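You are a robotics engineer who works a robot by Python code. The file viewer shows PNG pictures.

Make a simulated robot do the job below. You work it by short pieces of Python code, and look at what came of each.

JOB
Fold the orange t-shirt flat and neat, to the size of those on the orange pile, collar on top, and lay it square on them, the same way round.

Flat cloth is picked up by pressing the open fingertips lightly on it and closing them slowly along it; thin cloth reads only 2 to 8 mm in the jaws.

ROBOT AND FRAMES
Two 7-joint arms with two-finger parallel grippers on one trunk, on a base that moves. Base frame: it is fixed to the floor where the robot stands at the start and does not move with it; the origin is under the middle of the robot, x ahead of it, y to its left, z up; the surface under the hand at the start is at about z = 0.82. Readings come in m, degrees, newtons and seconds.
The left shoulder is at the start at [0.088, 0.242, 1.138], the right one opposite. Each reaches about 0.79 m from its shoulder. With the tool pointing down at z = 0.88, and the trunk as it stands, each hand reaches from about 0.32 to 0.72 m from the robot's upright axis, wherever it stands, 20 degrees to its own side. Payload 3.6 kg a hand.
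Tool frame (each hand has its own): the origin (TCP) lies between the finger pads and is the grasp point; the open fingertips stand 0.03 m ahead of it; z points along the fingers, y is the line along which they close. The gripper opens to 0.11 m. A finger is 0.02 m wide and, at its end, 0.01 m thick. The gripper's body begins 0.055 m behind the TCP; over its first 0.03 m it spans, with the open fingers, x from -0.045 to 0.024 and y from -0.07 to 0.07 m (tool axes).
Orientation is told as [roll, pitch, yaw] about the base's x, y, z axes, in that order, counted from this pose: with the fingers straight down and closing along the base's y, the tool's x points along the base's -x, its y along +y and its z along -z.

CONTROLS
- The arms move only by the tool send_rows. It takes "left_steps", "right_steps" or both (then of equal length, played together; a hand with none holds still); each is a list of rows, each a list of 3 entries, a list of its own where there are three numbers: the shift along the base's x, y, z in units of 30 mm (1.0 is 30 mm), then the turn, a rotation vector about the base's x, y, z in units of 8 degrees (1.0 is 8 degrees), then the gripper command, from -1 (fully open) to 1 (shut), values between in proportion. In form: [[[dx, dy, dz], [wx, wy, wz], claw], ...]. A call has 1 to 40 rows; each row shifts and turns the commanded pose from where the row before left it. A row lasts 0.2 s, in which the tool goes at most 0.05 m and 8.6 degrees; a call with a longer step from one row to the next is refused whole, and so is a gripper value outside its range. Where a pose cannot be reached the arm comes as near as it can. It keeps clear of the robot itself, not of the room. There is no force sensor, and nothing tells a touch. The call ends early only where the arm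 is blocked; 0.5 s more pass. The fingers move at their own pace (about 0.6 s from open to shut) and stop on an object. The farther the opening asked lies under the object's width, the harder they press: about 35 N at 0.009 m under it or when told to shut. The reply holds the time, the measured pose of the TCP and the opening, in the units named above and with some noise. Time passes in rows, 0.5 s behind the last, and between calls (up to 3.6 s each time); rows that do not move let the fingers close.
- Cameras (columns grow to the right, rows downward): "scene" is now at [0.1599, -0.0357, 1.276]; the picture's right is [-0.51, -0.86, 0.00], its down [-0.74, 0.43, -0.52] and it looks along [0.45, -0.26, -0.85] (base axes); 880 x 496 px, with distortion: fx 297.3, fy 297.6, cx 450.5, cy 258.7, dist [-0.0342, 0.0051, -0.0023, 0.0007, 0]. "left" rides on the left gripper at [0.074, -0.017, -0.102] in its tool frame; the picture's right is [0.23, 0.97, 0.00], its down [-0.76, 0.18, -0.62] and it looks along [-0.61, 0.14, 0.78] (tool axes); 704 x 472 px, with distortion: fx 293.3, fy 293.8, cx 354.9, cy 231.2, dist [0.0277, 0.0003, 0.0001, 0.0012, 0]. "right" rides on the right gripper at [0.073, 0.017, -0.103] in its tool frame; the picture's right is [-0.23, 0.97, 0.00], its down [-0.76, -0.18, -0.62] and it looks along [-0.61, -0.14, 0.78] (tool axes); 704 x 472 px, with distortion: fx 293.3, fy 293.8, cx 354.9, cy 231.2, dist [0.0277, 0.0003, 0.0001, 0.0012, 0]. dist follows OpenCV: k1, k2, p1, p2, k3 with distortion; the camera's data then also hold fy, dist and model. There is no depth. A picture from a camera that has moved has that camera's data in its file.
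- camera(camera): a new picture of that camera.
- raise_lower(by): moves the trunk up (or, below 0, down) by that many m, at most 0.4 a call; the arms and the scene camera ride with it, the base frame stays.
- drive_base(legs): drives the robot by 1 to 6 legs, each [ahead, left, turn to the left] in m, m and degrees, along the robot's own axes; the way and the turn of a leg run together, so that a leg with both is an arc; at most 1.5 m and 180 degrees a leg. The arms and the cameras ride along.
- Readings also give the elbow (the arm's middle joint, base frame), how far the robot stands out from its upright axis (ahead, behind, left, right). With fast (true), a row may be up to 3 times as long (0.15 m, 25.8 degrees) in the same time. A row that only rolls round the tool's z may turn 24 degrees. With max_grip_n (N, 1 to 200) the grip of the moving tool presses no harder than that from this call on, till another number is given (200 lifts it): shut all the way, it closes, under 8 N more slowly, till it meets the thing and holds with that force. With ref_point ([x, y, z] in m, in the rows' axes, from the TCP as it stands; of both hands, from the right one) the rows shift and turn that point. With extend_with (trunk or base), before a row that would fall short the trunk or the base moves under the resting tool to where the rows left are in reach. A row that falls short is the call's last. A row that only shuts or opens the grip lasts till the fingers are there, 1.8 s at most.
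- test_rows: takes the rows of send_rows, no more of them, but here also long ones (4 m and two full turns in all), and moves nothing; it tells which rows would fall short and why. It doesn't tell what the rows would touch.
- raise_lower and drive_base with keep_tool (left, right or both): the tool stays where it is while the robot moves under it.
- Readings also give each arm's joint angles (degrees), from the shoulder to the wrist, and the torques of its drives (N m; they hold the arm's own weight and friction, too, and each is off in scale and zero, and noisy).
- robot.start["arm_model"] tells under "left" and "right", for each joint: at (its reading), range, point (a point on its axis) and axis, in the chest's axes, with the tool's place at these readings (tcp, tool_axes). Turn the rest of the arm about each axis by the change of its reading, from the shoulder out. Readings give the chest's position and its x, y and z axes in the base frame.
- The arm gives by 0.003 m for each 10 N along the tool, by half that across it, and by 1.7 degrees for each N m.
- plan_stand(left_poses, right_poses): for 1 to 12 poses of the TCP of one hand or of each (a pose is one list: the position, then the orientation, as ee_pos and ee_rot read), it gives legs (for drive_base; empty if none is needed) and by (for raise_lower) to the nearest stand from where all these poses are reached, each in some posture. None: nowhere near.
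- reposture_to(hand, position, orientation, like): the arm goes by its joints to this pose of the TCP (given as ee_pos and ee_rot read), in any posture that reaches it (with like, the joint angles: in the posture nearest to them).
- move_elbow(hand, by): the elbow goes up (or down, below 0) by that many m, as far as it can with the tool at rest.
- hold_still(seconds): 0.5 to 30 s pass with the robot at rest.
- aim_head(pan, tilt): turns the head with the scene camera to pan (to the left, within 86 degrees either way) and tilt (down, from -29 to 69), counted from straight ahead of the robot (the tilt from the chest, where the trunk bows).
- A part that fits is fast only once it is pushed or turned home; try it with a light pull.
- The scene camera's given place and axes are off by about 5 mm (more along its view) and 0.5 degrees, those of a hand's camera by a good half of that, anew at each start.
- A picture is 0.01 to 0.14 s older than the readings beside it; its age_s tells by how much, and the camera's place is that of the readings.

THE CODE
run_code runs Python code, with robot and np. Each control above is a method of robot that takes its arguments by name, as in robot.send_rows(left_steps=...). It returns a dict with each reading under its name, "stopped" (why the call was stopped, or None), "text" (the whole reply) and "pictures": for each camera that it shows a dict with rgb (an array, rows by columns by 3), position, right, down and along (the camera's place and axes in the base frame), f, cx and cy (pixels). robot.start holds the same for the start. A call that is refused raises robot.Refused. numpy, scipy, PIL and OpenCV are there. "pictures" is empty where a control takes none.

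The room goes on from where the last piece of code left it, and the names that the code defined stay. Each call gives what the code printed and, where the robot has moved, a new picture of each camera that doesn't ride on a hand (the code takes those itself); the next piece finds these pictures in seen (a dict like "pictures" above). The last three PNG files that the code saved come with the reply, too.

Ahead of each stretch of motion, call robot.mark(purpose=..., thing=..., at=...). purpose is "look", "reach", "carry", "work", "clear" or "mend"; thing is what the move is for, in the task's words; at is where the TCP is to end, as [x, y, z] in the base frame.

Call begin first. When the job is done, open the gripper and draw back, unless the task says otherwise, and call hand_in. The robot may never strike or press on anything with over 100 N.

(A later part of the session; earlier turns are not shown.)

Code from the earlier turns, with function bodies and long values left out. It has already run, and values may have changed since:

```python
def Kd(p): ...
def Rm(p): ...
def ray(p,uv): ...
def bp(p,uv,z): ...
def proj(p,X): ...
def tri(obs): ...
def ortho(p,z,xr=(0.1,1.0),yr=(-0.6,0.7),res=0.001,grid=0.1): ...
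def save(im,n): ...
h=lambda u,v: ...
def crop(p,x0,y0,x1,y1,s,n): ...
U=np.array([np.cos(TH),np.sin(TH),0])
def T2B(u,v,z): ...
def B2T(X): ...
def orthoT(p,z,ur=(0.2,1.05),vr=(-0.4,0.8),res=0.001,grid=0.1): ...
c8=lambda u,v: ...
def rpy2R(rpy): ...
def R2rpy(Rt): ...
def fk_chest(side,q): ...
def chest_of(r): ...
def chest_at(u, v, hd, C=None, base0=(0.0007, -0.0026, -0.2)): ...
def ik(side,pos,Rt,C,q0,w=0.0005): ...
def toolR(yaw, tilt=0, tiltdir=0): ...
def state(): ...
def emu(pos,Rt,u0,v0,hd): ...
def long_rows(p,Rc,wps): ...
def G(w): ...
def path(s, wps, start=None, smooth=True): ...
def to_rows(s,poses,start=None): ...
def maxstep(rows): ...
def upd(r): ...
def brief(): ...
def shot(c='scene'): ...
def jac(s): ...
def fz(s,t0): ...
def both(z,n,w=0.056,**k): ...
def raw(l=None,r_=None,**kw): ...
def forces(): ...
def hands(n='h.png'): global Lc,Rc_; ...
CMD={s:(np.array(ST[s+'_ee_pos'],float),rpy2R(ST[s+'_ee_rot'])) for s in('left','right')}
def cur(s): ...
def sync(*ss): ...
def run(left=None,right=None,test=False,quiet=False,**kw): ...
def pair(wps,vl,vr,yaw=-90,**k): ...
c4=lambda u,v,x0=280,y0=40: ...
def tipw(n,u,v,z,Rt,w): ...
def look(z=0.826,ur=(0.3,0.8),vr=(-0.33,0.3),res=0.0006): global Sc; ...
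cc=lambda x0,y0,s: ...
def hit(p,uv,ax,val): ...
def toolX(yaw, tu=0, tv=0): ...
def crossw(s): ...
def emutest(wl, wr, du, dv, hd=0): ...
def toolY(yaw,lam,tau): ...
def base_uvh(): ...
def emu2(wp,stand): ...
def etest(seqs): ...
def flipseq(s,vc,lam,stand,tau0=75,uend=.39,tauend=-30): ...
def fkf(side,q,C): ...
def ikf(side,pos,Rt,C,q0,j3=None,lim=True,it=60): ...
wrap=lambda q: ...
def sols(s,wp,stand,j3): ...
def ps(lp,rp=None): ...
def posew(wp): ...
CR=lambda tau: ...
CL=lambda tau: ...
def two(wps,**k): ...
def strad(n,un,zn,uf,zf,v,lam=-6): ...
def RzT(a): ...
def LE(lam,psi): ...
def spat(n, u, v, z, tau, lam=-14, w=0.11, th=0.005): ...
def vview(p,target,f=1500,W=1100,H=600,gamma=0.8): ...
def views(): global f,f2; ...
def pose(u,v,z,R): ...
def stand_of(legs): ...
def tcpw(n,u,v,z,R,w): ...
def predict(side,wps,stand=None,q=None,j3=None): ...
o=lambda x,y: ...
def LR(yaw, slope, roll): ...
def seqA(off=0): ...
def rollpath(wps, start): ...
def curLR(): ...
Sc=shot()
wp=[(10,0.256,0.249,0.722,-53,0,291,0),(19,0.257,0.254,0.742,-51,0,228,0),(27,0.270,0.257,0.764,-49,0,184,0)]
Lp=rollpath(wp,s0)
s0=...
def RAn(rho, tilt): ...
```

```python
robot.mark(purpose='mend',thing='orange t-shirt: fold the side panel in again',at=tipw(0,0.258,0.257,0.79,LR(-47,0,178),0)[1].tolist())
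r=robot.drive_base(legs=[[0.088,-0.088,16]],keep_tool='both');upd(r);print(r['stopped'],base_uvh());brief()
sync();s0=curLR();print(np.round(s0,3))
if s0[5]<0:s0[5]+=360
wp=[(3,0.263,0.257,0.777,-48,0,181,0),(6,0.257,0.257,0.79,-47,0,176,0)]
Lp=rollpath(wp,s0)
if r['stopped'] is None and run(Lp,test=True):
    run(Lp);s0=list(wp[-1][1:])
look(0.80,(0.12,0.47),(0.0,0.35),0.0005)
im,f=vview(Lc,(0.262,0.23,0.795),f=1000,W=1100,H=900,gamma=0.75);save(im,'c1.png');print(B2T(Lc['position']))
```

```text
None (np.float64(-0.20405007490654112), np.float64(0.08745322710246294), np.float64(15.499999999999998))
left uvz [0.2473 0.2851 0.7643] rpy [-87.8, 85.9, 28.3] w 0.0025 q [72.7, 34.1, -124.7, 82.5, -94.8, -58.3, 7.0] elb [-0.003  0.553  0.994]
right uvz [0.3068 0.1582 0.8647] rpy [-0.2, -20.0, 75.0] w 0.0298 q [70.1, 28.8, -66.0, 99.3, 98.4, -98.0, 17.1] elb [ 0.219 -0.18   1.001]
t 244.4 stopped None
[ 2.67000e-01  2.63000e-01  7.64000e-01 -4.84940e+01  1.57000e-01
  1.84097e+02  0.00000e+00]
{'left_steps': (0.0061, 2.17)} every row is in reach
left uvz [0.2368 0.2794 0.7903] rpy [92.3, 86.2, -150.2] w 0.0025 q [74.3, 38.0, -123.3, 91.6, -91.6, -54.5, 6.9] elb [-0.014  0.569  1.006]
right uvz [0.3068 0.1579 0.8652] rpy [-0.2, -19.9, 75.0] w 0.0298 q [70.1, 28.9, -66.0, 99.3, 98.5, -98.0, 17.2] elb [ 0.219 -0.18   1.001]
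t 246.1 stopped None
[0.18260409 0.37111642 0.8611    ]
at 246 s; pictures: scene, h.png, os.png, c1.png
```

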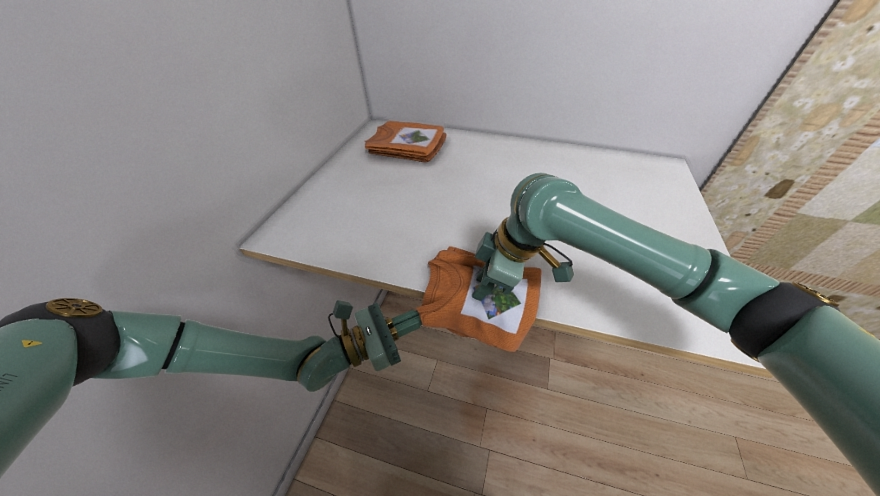

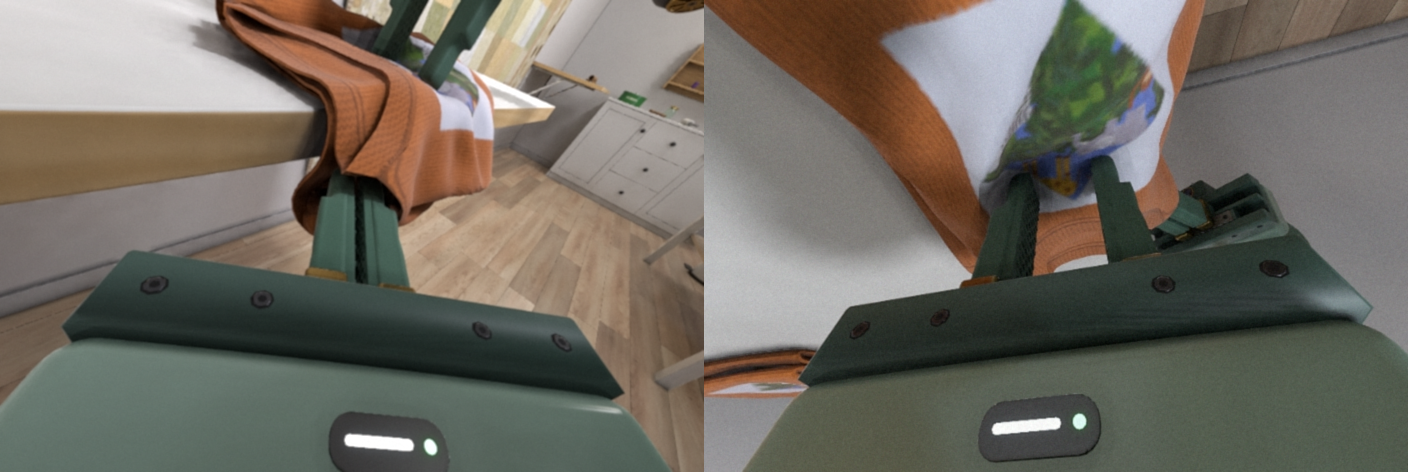

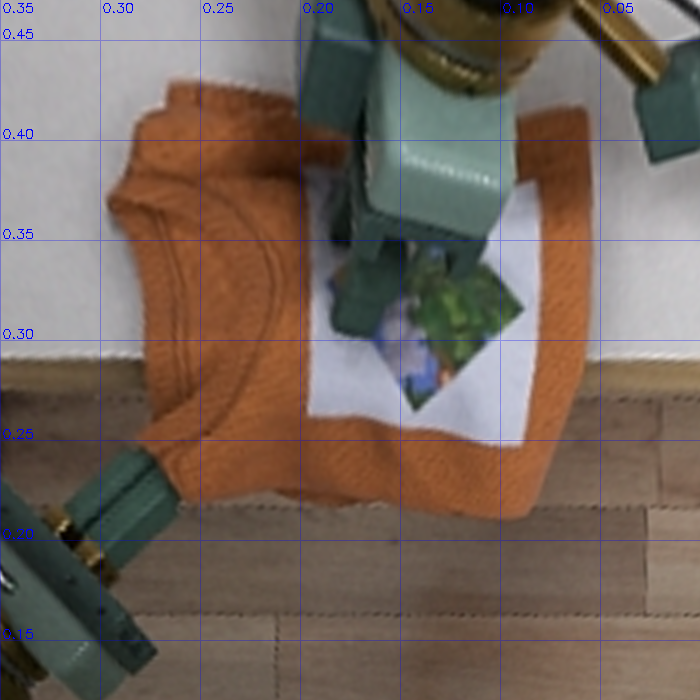

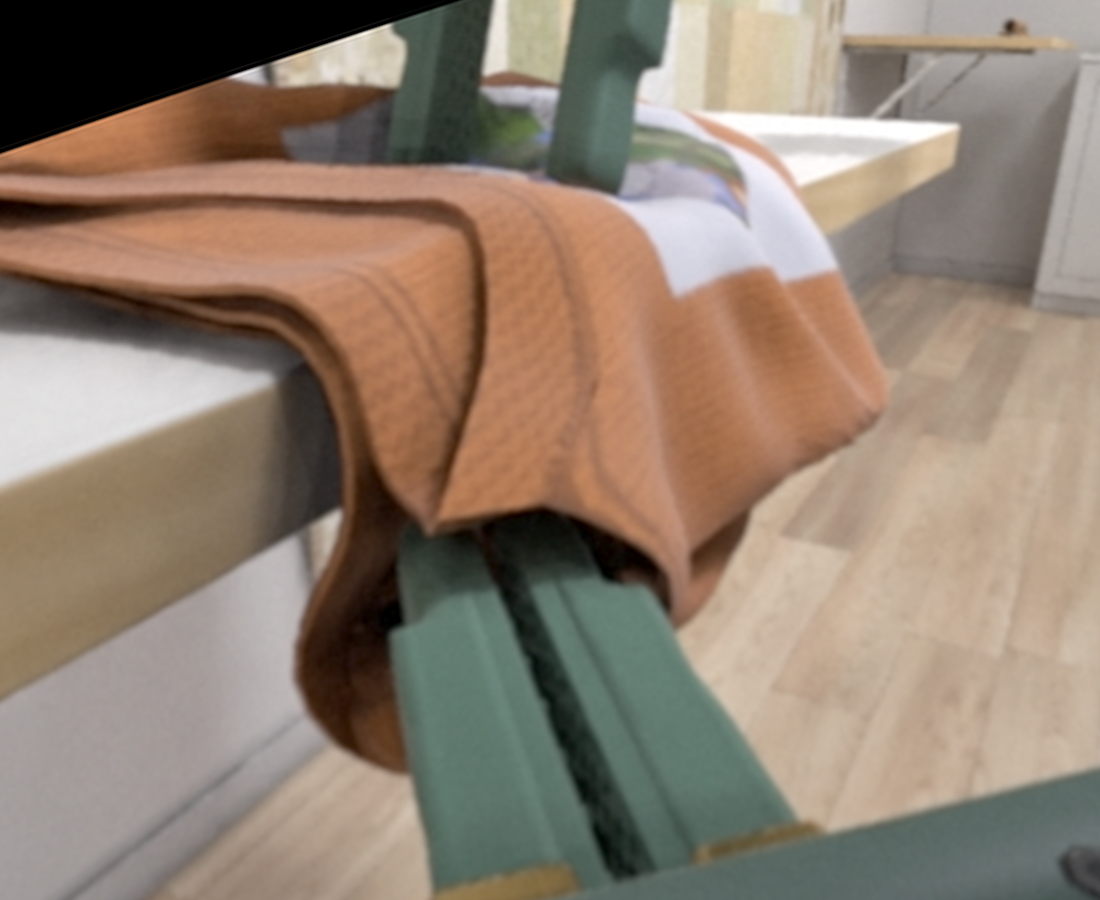

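```python
wp=[(6,0.256,0.261,0.815,-46,4,153,0),(11,0.266,0.263,0.834,-44,11,124,0),(15,0.285,0.264,0.839,-42,16,103,0),(18,0.302,0.264,0.838,-42,17,95,0)]
Lp=rollpath(wp,s0)
p0,R0_=CMD['right'];p0=p0-np.array([0,0,0.002])
Rp=path('right',[(6,p0+0.022*U,R0_,0.03),(11,p0+0.034*U,R0_,0.03),(15,p0+0.045*U,R0_,0.03),(18,p0+0.058*U,R0_,0.03)])
if run(Lp,Rp,test=True):
    robot.mark(purpose='mend',thing='orange t-shirt: draw it back onto the table with the panel held in',at=Lp[-1][0].tolist())
    run(Lp,Rp);s0=list(wp[-1][1:])
    look(0.835,(0.18,0.53),(0.0,0.35),0.0005)
    im,f=vview(Lc,(0.31,0.23,0.835),f=1000,W=1100,H=700,gamma=0.75);save(im,'c1.png');print(B2T(Lc['position']))
```

```text
{'left_steps': (0.0071, 6.42), 'right_steps': (0.0055, 0.0)} every row is in reach
left uvz [0.2803 0.283  0.8472] rpy [73.0, 4.9, -148.7] w 0.0026 q [84.0, 43.3, -114.0, 105.4, -60.4, -21.0, 47.3] elb [-0.014  0.592  1.056]
right uvz [0.3645 0.1581 0.8645] rpy [-0.2, -20.0, 75.1] w 0.0295 q [72.2, 25.1, -63.5, 84.4, 100.3, -97.4, 5.5] elb [ 0.225 -0.159  1.009]
t 250.1 stopped None
[0.25458858 0.40764384 0.866     ]
at 250 s; pictures: scene, h.png, os.png, c1.png
```

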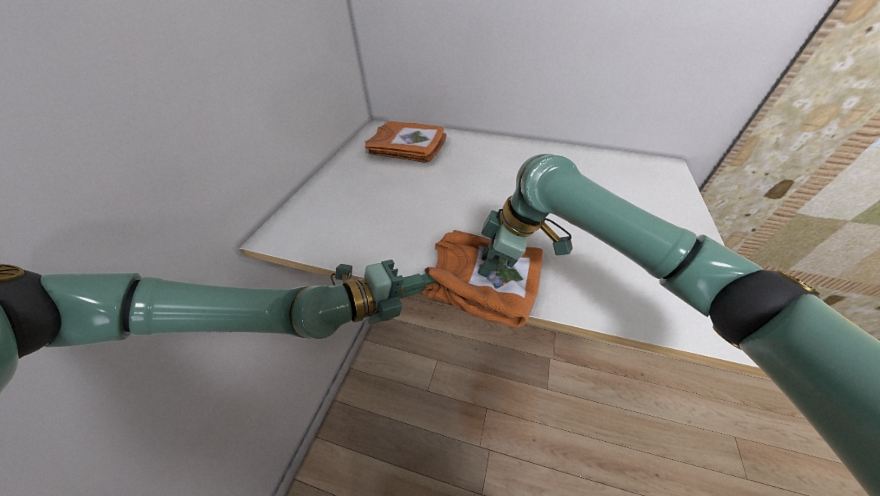

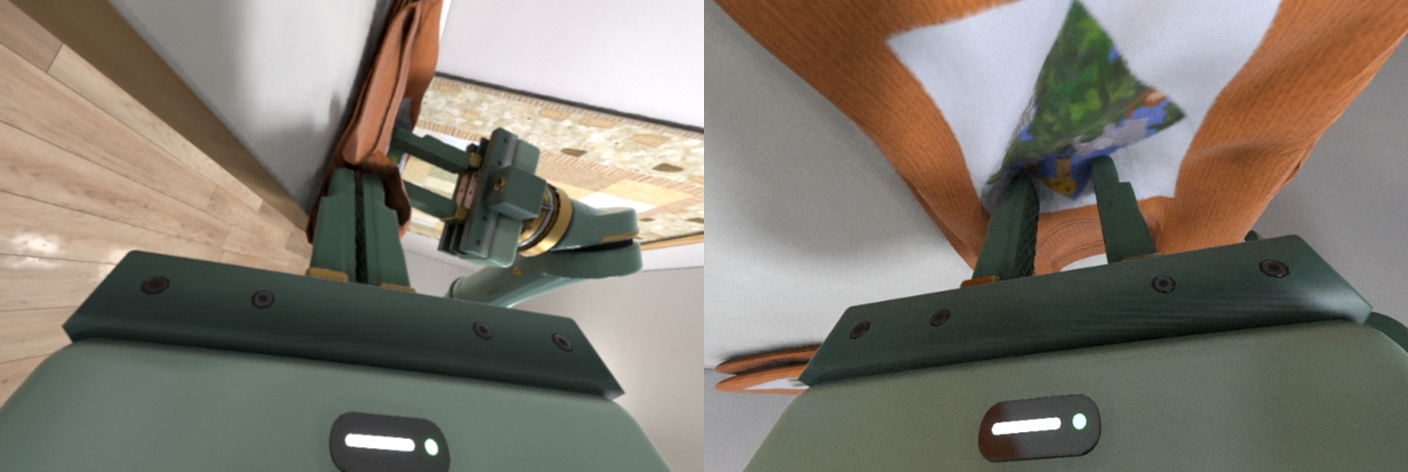

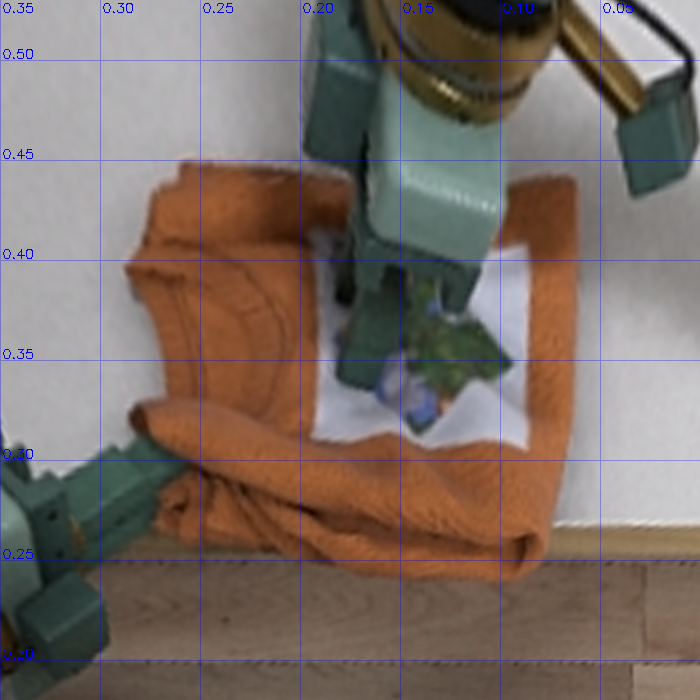

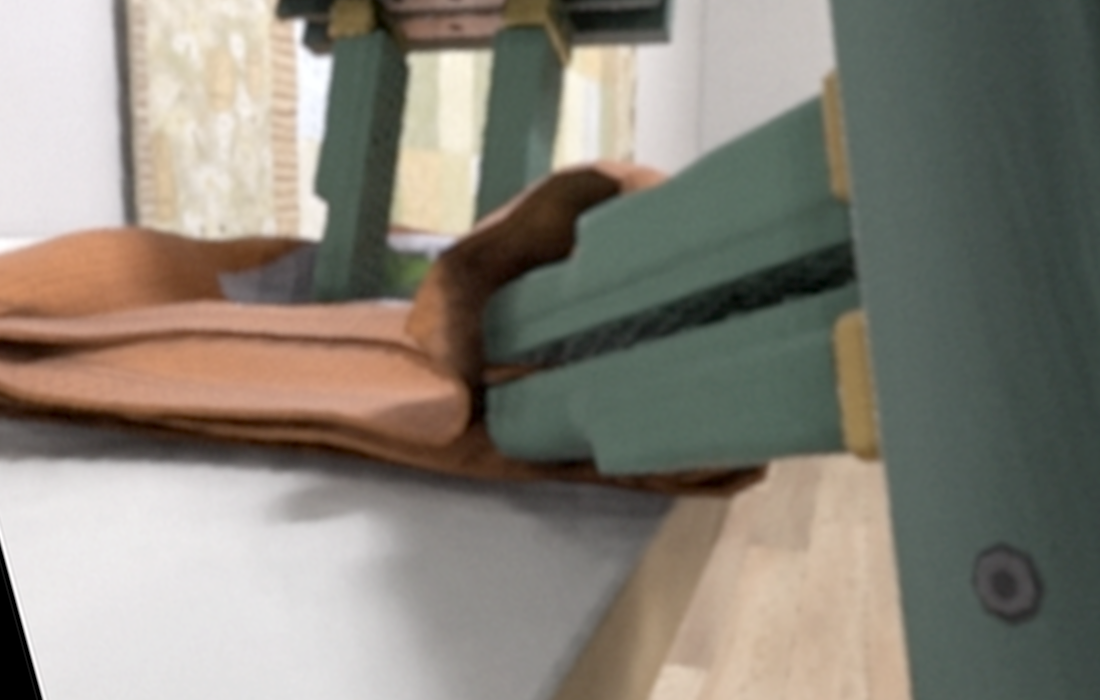

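```python
wp=[(5,0.331,0.265,0.8385,-42,17,92,0),(7,0.331,0.265,0.8425,-42,17,92,0.012),(12,0.331,0.298,0.843,-42,17,92,0.012),(17,0.305,0.325,0.872,-32,22,90,0.02)]
Lp=rollpath(wp,s0)
for i in range(5,7): Lp[i]=(Lp[i][0],Lp[i][1],[0.006,0.012][i-5])
for i in range(12,17): Lp[i]=(Lp[i][0],Lp[i][1],0.012)
p0,R0_=CMD['right']
Rp=path('right',[(5,p0+0.025*U,R0_,0.03),(17,p0+0.025*U,R0_,0.03)])
if run(Lp,Rp,test=True):
    robot.mark(purpose='clear',thing='orange t-shirt: let go of the side panel',at=Lp[-1][0].tolist())
    run(Lp,Rp);s0=curLR()
    look(0.835,(0.20,0.55),(0.0,0.35),0.0005)
    im,f=vview(Lc,(0.34,0.24,0.835),f=1300,W=1100,H=700,gamma=0.75);save(im,'c1.png');print(B2T(Lc['position']))
```

```text
{'left_steps': (0.0135, 3.53), 'right_steps': (0.0074, 0.0)} every row is in reach
left uvz [0.2811 0.3404 0.8835] rpy [68.2, -0.1, -137.4] w 0.0122 q [98.0, 49.5, -123.0, 113.7, -30.8, -25.5, 36.0] elb [-0.032  0.615  1.111]
right uvz [0.3897 0.1582 0.8646] rpy [-0.2, -20.0, 75.1] w 0.0295 q [73.6, 22.9, -62.4, 77.2, 100.8, -97.4, 0.4] elb [ 0.229 -0.146  1.013]
t 253.9 stopped None
[0.23356974 0.45796907 0.9046    ]
at 254 s; pictures: scene, h.png, os.png, c1.png
```

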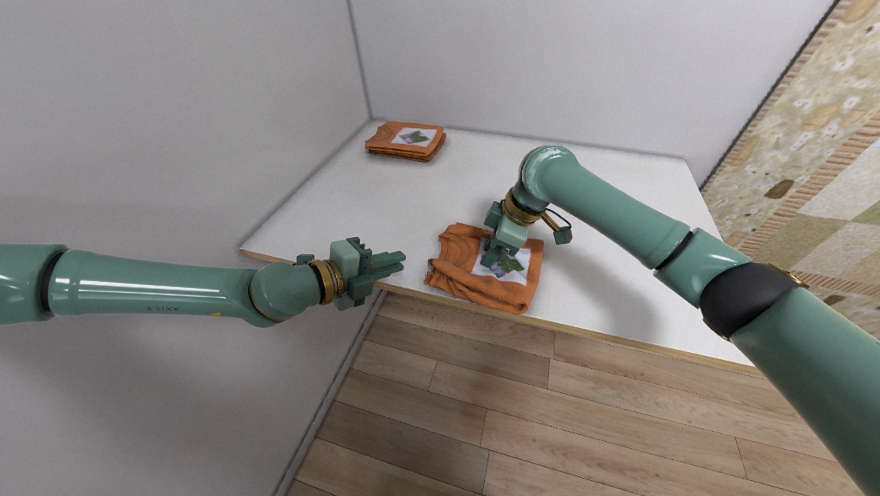

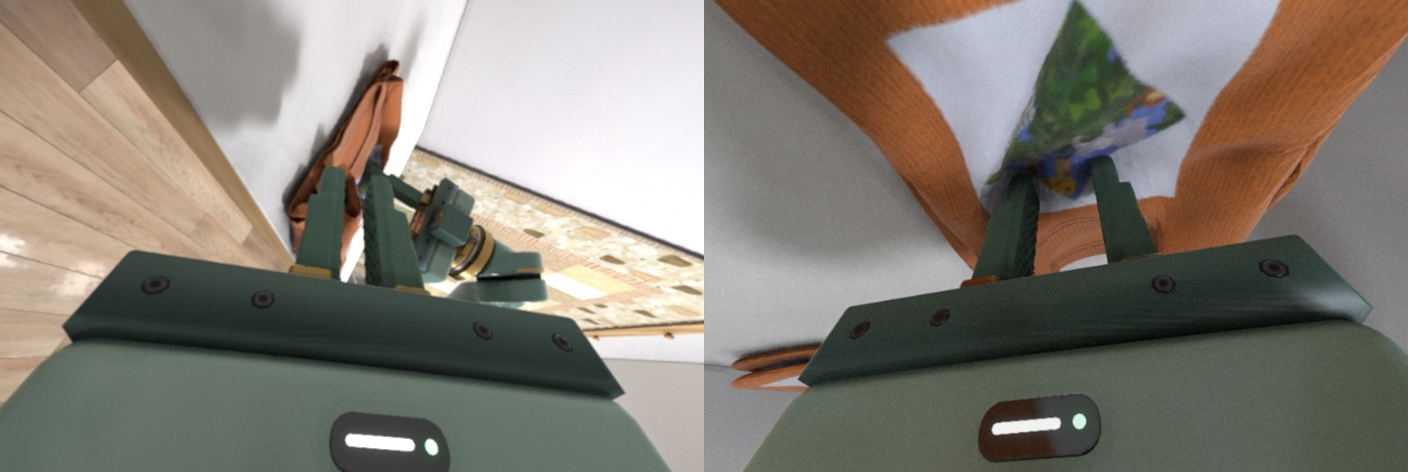

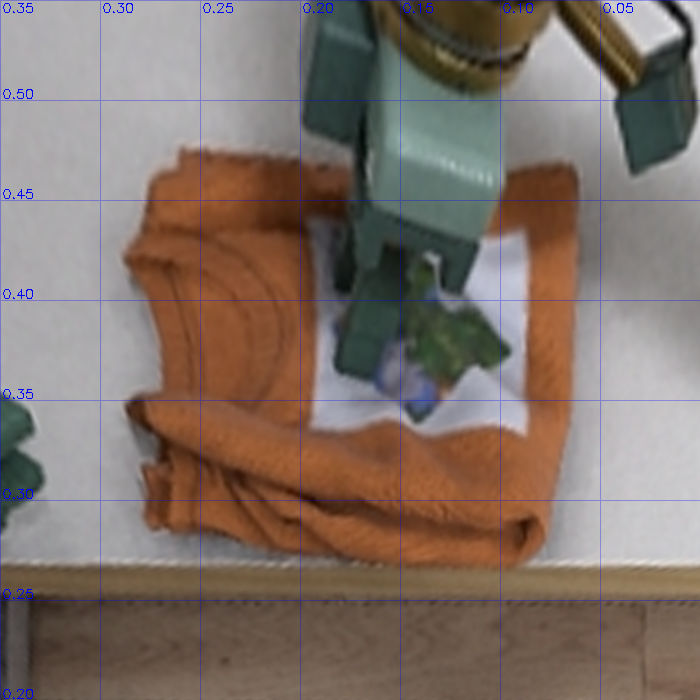

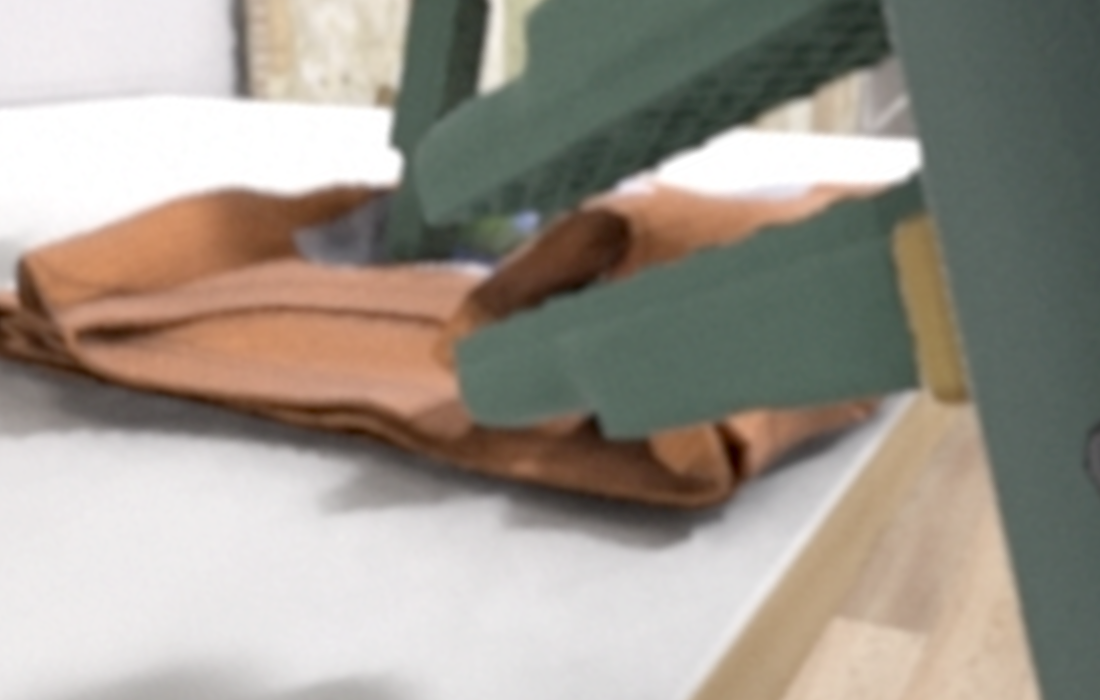

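```python
crop(Sc,410,210,560,325,7,'c2.png');crop(Lc,270,40,430,290,5,'c1.png')
o=lambda x,y:proj(Sc,T2B(0.55-y*0.0005,0.35-x*0.0005,0.835)[None])[0]
X,e=tri([(Lc,f(610,208)),(Sc,o(130,405))]);print('shoulder top',B2T(X).round(3),e)
X,e=tri([(Lc,f(730,495)),(Sc,o(150,528))]);print('hem nose',B2T(X).round(3),e)
X,e=tri([(Lc,f(70,335)),(Sc,o(125,260))]);print('far collar tip',B2T(X).round(3),e)
```

```text
shoulder top [0.315 0.272 0.871] [np.float64(0.0018), np.float64(0.0018)]
hem nose [0.291 0.277 0.828] [np.float64(0.0002), np.float64(0.0002)]
far collar tip [0.416 0.286 0.84 ] [np.float64(0.0009), np.float64(0.0009)]
at 254 s; pictures: c2.png, c1.png
```

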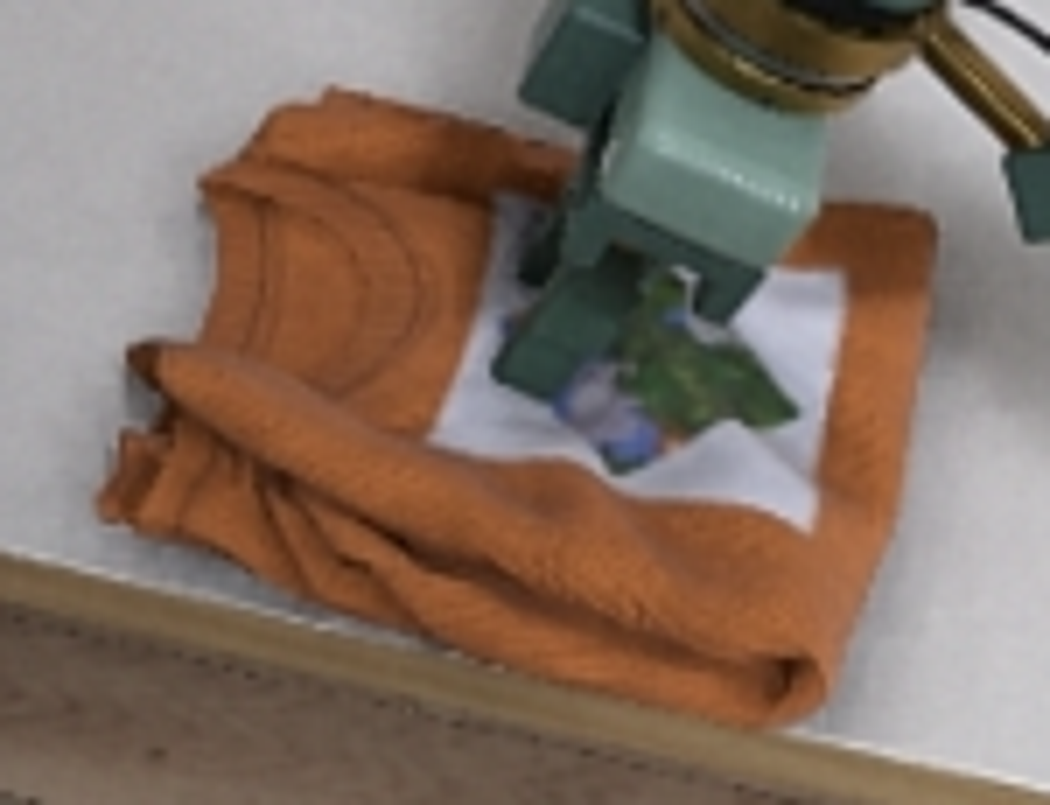

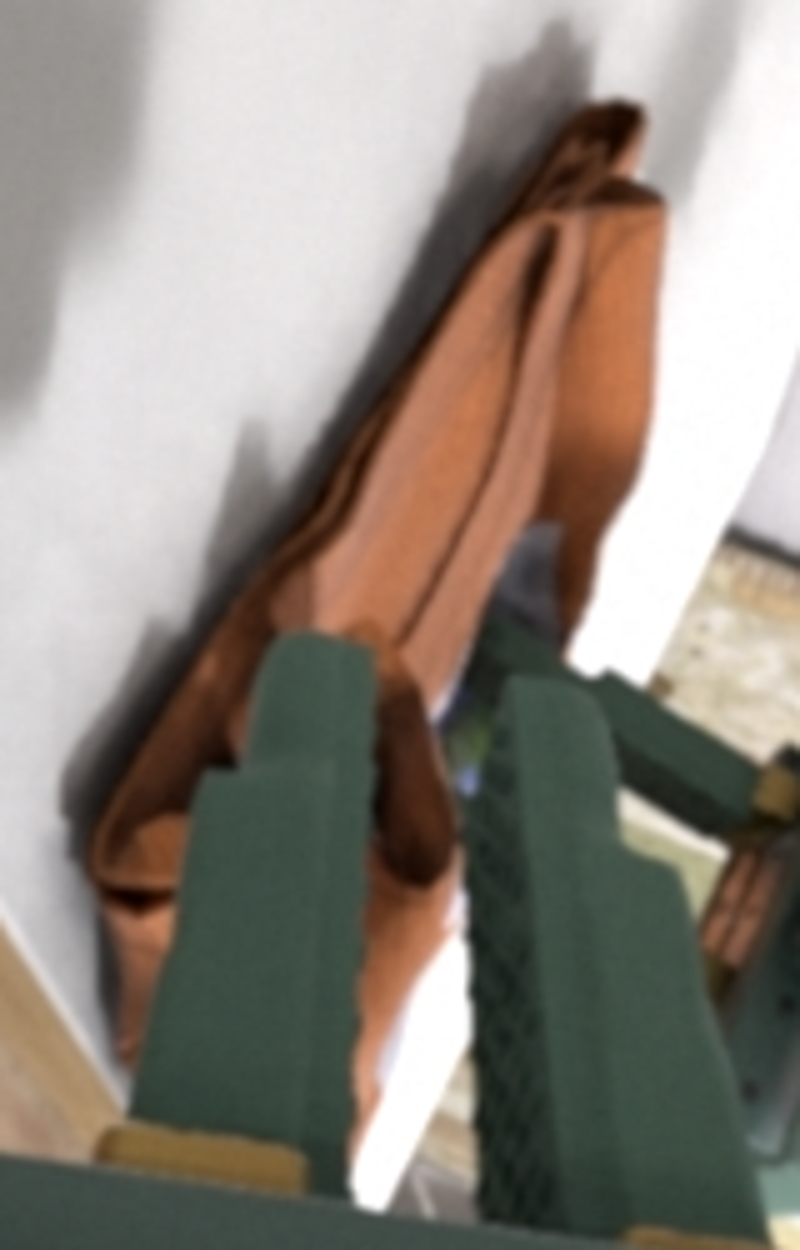

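```python
wp=[(3,0.335,0.29,0.898,-28,26,90,0),(6,0.362,0.247,0.888,-22,28,90,0),(9,0.360,0.243,0.849,-20,28,90,0),(14,0.322,0.245,0.848,-20,28,90,0),(16,0.313,0.246,0.8435,-20,28,90,0),(19,0.305,0.25,0.875,-18,28,90,0),(23,0.262,0.262,0.90,-10,22,90,0)]
Lp=rollpath(wp,s0)
if run(Lp,test=True):
    robot.mark(purpose='work',thing='orange t-shirt: smooth the near shoulder flat',at=Lp[15][0].tolist())
    run(Lp);s0=list(wp[-1][1:])
    look(0.835,(0.20,0.55),(0.0,0.35),0.0005)
    im,f=vview(Lc,(0.35,0.21,0.835),f=1300,W=1100,H=700,gamma=0.75);save(im,'c1.png');print(B2T(Lc['position']))
```

```text
{'left_steps': (0.0234, 3.39)} every row is in reach
left uvz [0.2347 0.2672 0.9111] rpy [68.0, 0.0, -115.5] w 0.0 q [96.1, 33.9, -121.0, 133.0, 15.8, -87.4, 41.9] elb [0.036 0.563 1.098]
right uvz [0.3898 0.1581 0.8646] rpy [-0.2, -20.0, 75.1] w 0.0295 q [73.8, 23.0, -62.4, 77.4, 101.0, -97.5, 0.7] elb [ 0.23  -0.146  1.012]
t 259.1 stopped None
[0.14747349 0.35895046 0.9328    ]
at 259 s; pictures: scene, h.png, os.png, c1.png
```

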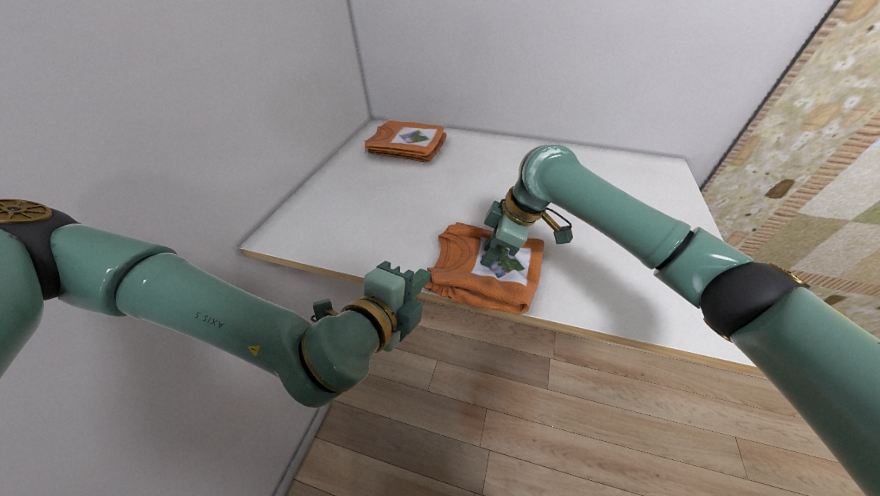

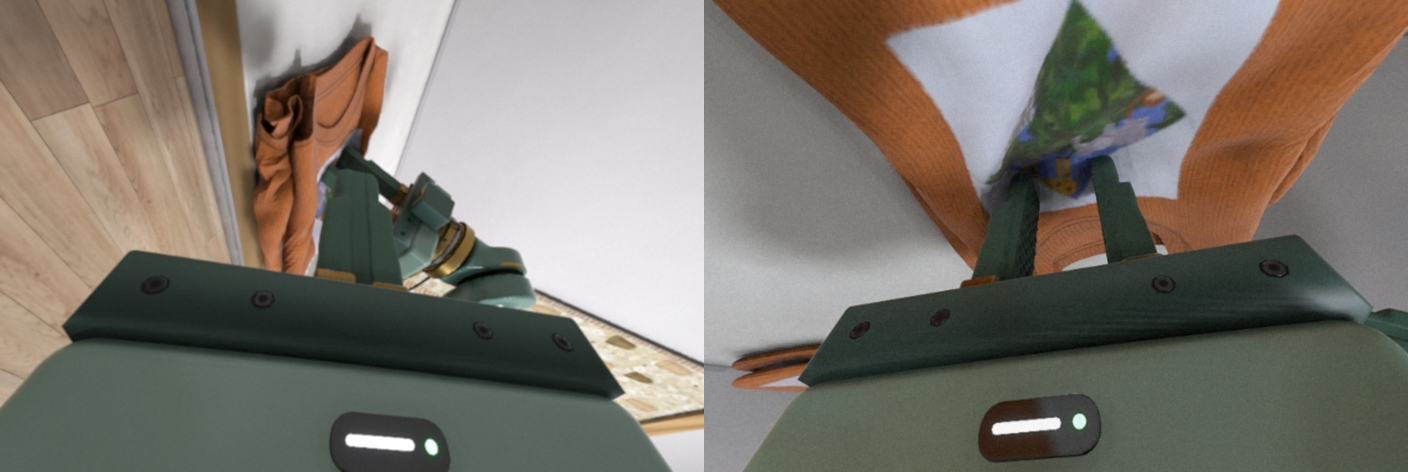

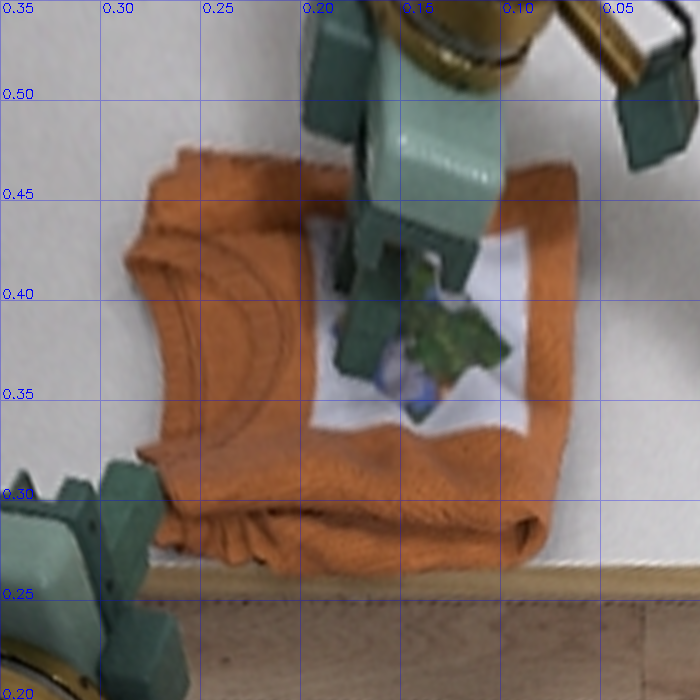

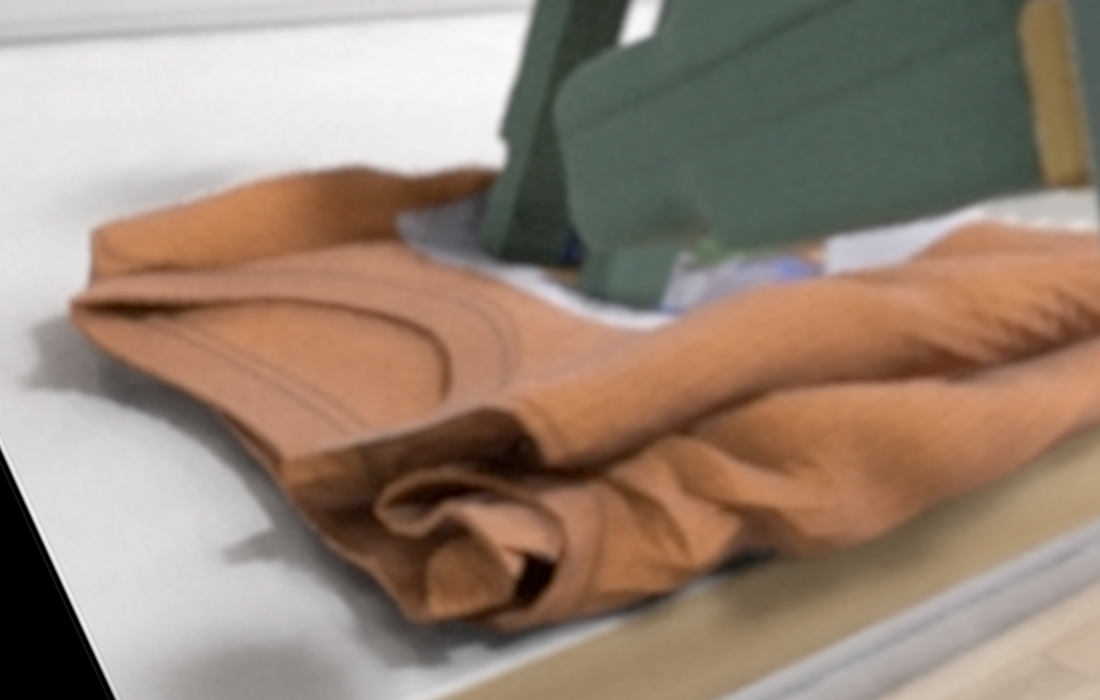

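```python
VL=0.248
def lowf(n,u,z,tau,w=0.11,v=None,lam=0): return spat(n,u,VL if v is None else v,z,tau,lam,w,0.0)
W=[lowf(3,0.246,0.865,68,0.06,0.258,-6),lowf(6,0.245,0.812,68,0.11,0.25,-1),lowf(8,0.268,0.7925,68),lowf(12,0.312,0.7745,68)]
predict('left',W)
Lp=path('left',W)
for p,R,w in Lp:
    y=R[:,1]*np.sign(R[2,1]);print(B2T(p+0.03*R[:,2]-y*w/2).round(3),end='')
print()
if run(Lp,test=True):
    robot.mark(purpose='reach',thing='orange t-shirt: under its near edge at the hem',at=Lp[-1][0].tolist())
    run(Lp)
    look(0.835,(0.20,0.55),(0.0,0.35),0.0005)
    im,f=vview(Lc,(0.29,0.24,0.825),f=1000,W=1100,H=700,gamma=0.75);save(im,'c1.png');print(B2T(Lc['position']))
```

```text
left [0.23  0.261 0.904] [  91.   31. -118.  133.   19.  -96.   46.] 0.0 [0.041 0.553 1.074]
left [0.238 0.251 0.874] [  84.   26. -116.  126.   21. -104.   49.] 0.0 [0.052 0.527 1.042]
left [0.261 0.248 0.855] [  84.   23. -117.  119.   20. -100.   49.] 0.0 [0.06  0.514 1.038]
left [0.305 0.248 0.837] [  86.   19. -119.  108.   17.  -89.   48.] 0.0 [0.074 0.497 1.045]
[0.257 0.262 0.89 ][0.251 0.26  0.878][0.246 0.258 0.865][0.244 0.256 0.85 ][0.244 0.253 0.831][0.245 0.25  0.812][0.255 0.248 0.801][0.268 0.248 0.792][0.281 0.248 0.786][0.296 0.248 0.78 ][0.307 0.248 0.776][0.312 0.248 0.774]
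{'left_steps': (0.016, 2.03)} every row is in reach
left uvz [0.3052 0.2476 0.8368] rpy [68.1, 0.2, -105.5] w 0.11 q [86.2, 19.2, -119.1, 107.8, 17.1, -88.8, 48.6] elb [0.073 0.495 1.047]
right uvz [0.3898 0.158  0.8646] rpy [-0.2, -20.0, 75.1] w 0.0295 q [73.6, 22.9, -62.4, 77.1, 100.8, -97.3, 0.4] elb [ 0.229 -0.146  1.013]
t 261.8 stopped None
[0.20374013 0.32300168 0.8584    ]
at 262 s; pictures: scene, h.png, os.png, c1.png
```

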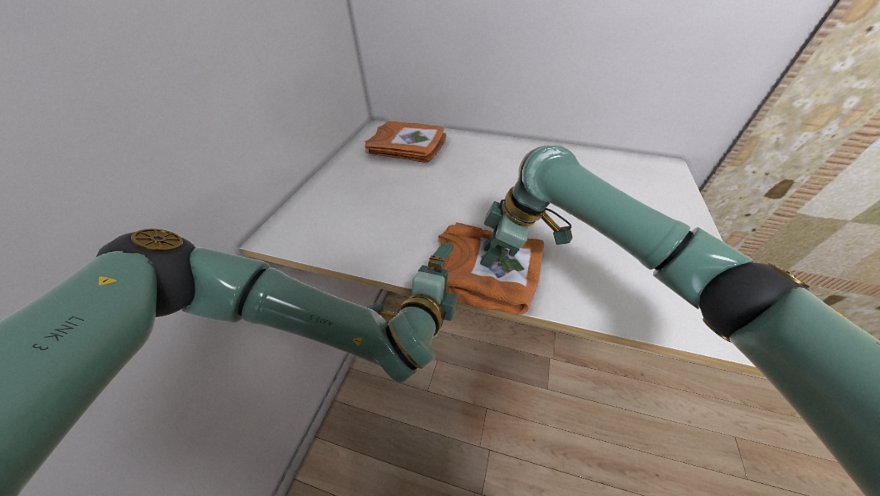

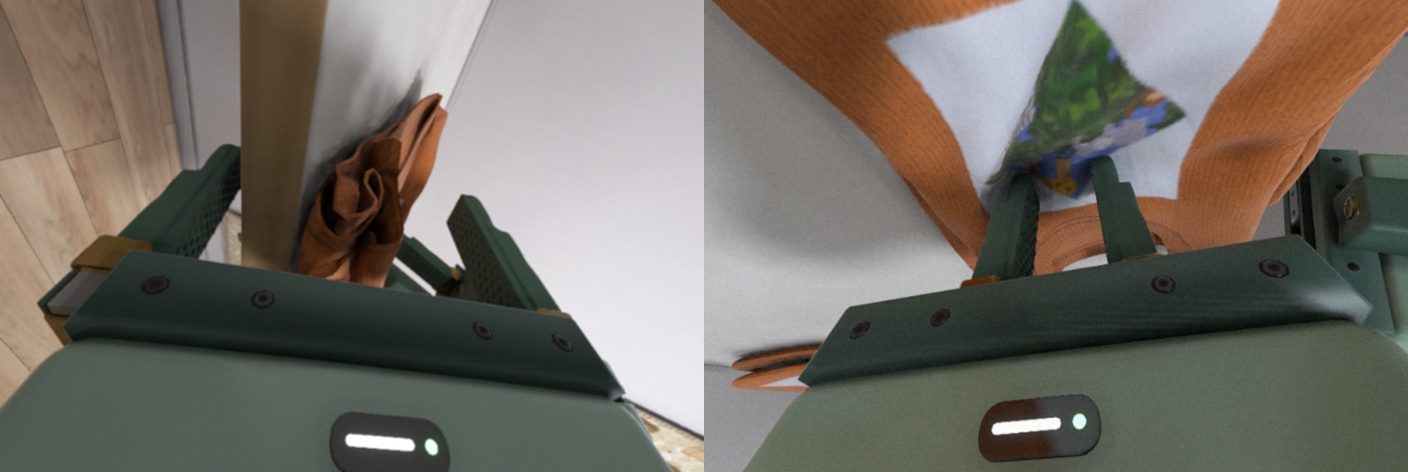

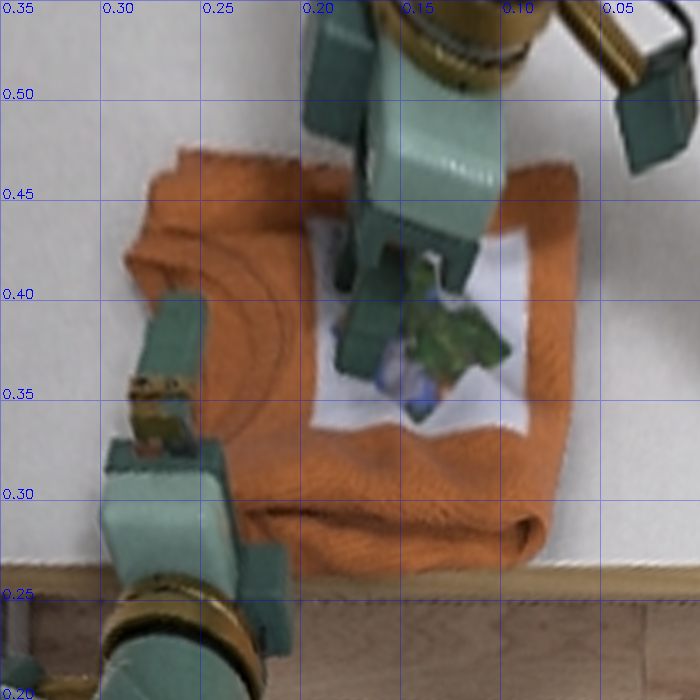

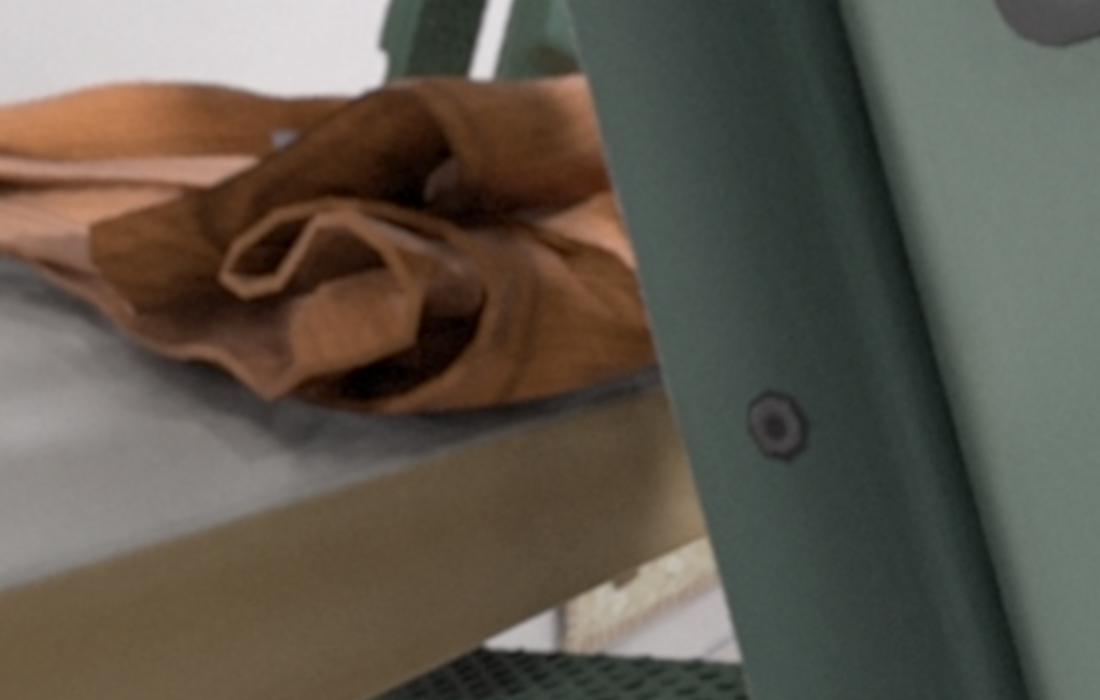

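```python
Lp=path('left',[lowf(4,0.312,0.7745,68),lowf(8,0.294,0.781,71.5),lowf(12,0.271,0.789,76),lowf(17,0.271,0.817,89)])
p0,R0_=CMD['right']
Rp=path('right',[(4,p0-0.032*U,R0_,0.03),(8,p0-0.056*U,R0_,0.03),(12,p0-0.082*U,R0_,0.03),(17,p0-0.082*U,R0_,0.03)])
if run(Lp,Rp,test=True):
    robot.mark(purpose='work',thing='orange t-shirt: slide it over the edge onto the lower finger',at=Lp[-1][0].tolist())
    run(Lp,Rp)
    look(0.835,(0.12,0.47),(0.0,0.35),0.0005)
    im,f=vview(Lc,(0.25,0.24,0.83),f=1000,W=1100,H=700,gamma=0.75);save(im,'c1.png');print(B2T(Lc['position']))
```

```text
{'left_steps': (0.0081, 3.46), 'right_steps': (0.0106, 0.0)} every row is in reach
left uvz [0.2418 0.2481 0.8722] rpy [89.0, 0.1, -105.7] w 0.11 q [76.8, 23.3, -121.1, 116.7, -2.6, -112.4, 58.8] elb [0.043 0.51  1.002]
right uvz [0.3089 0.1584 0.8642] rpy [-0.4, -20.0, 75.1] w 0.0298 q [70.4, 28.8, -66.3, 98.9, 98.3, -97.6, 16.7] elb [ 0.219 -0.179  1.001]
t 265.7 stopped None
[0.13918621 0.32389092 0.8558    ]
at 266 s; pictures: scene, h.png, os.png, c1.png
```

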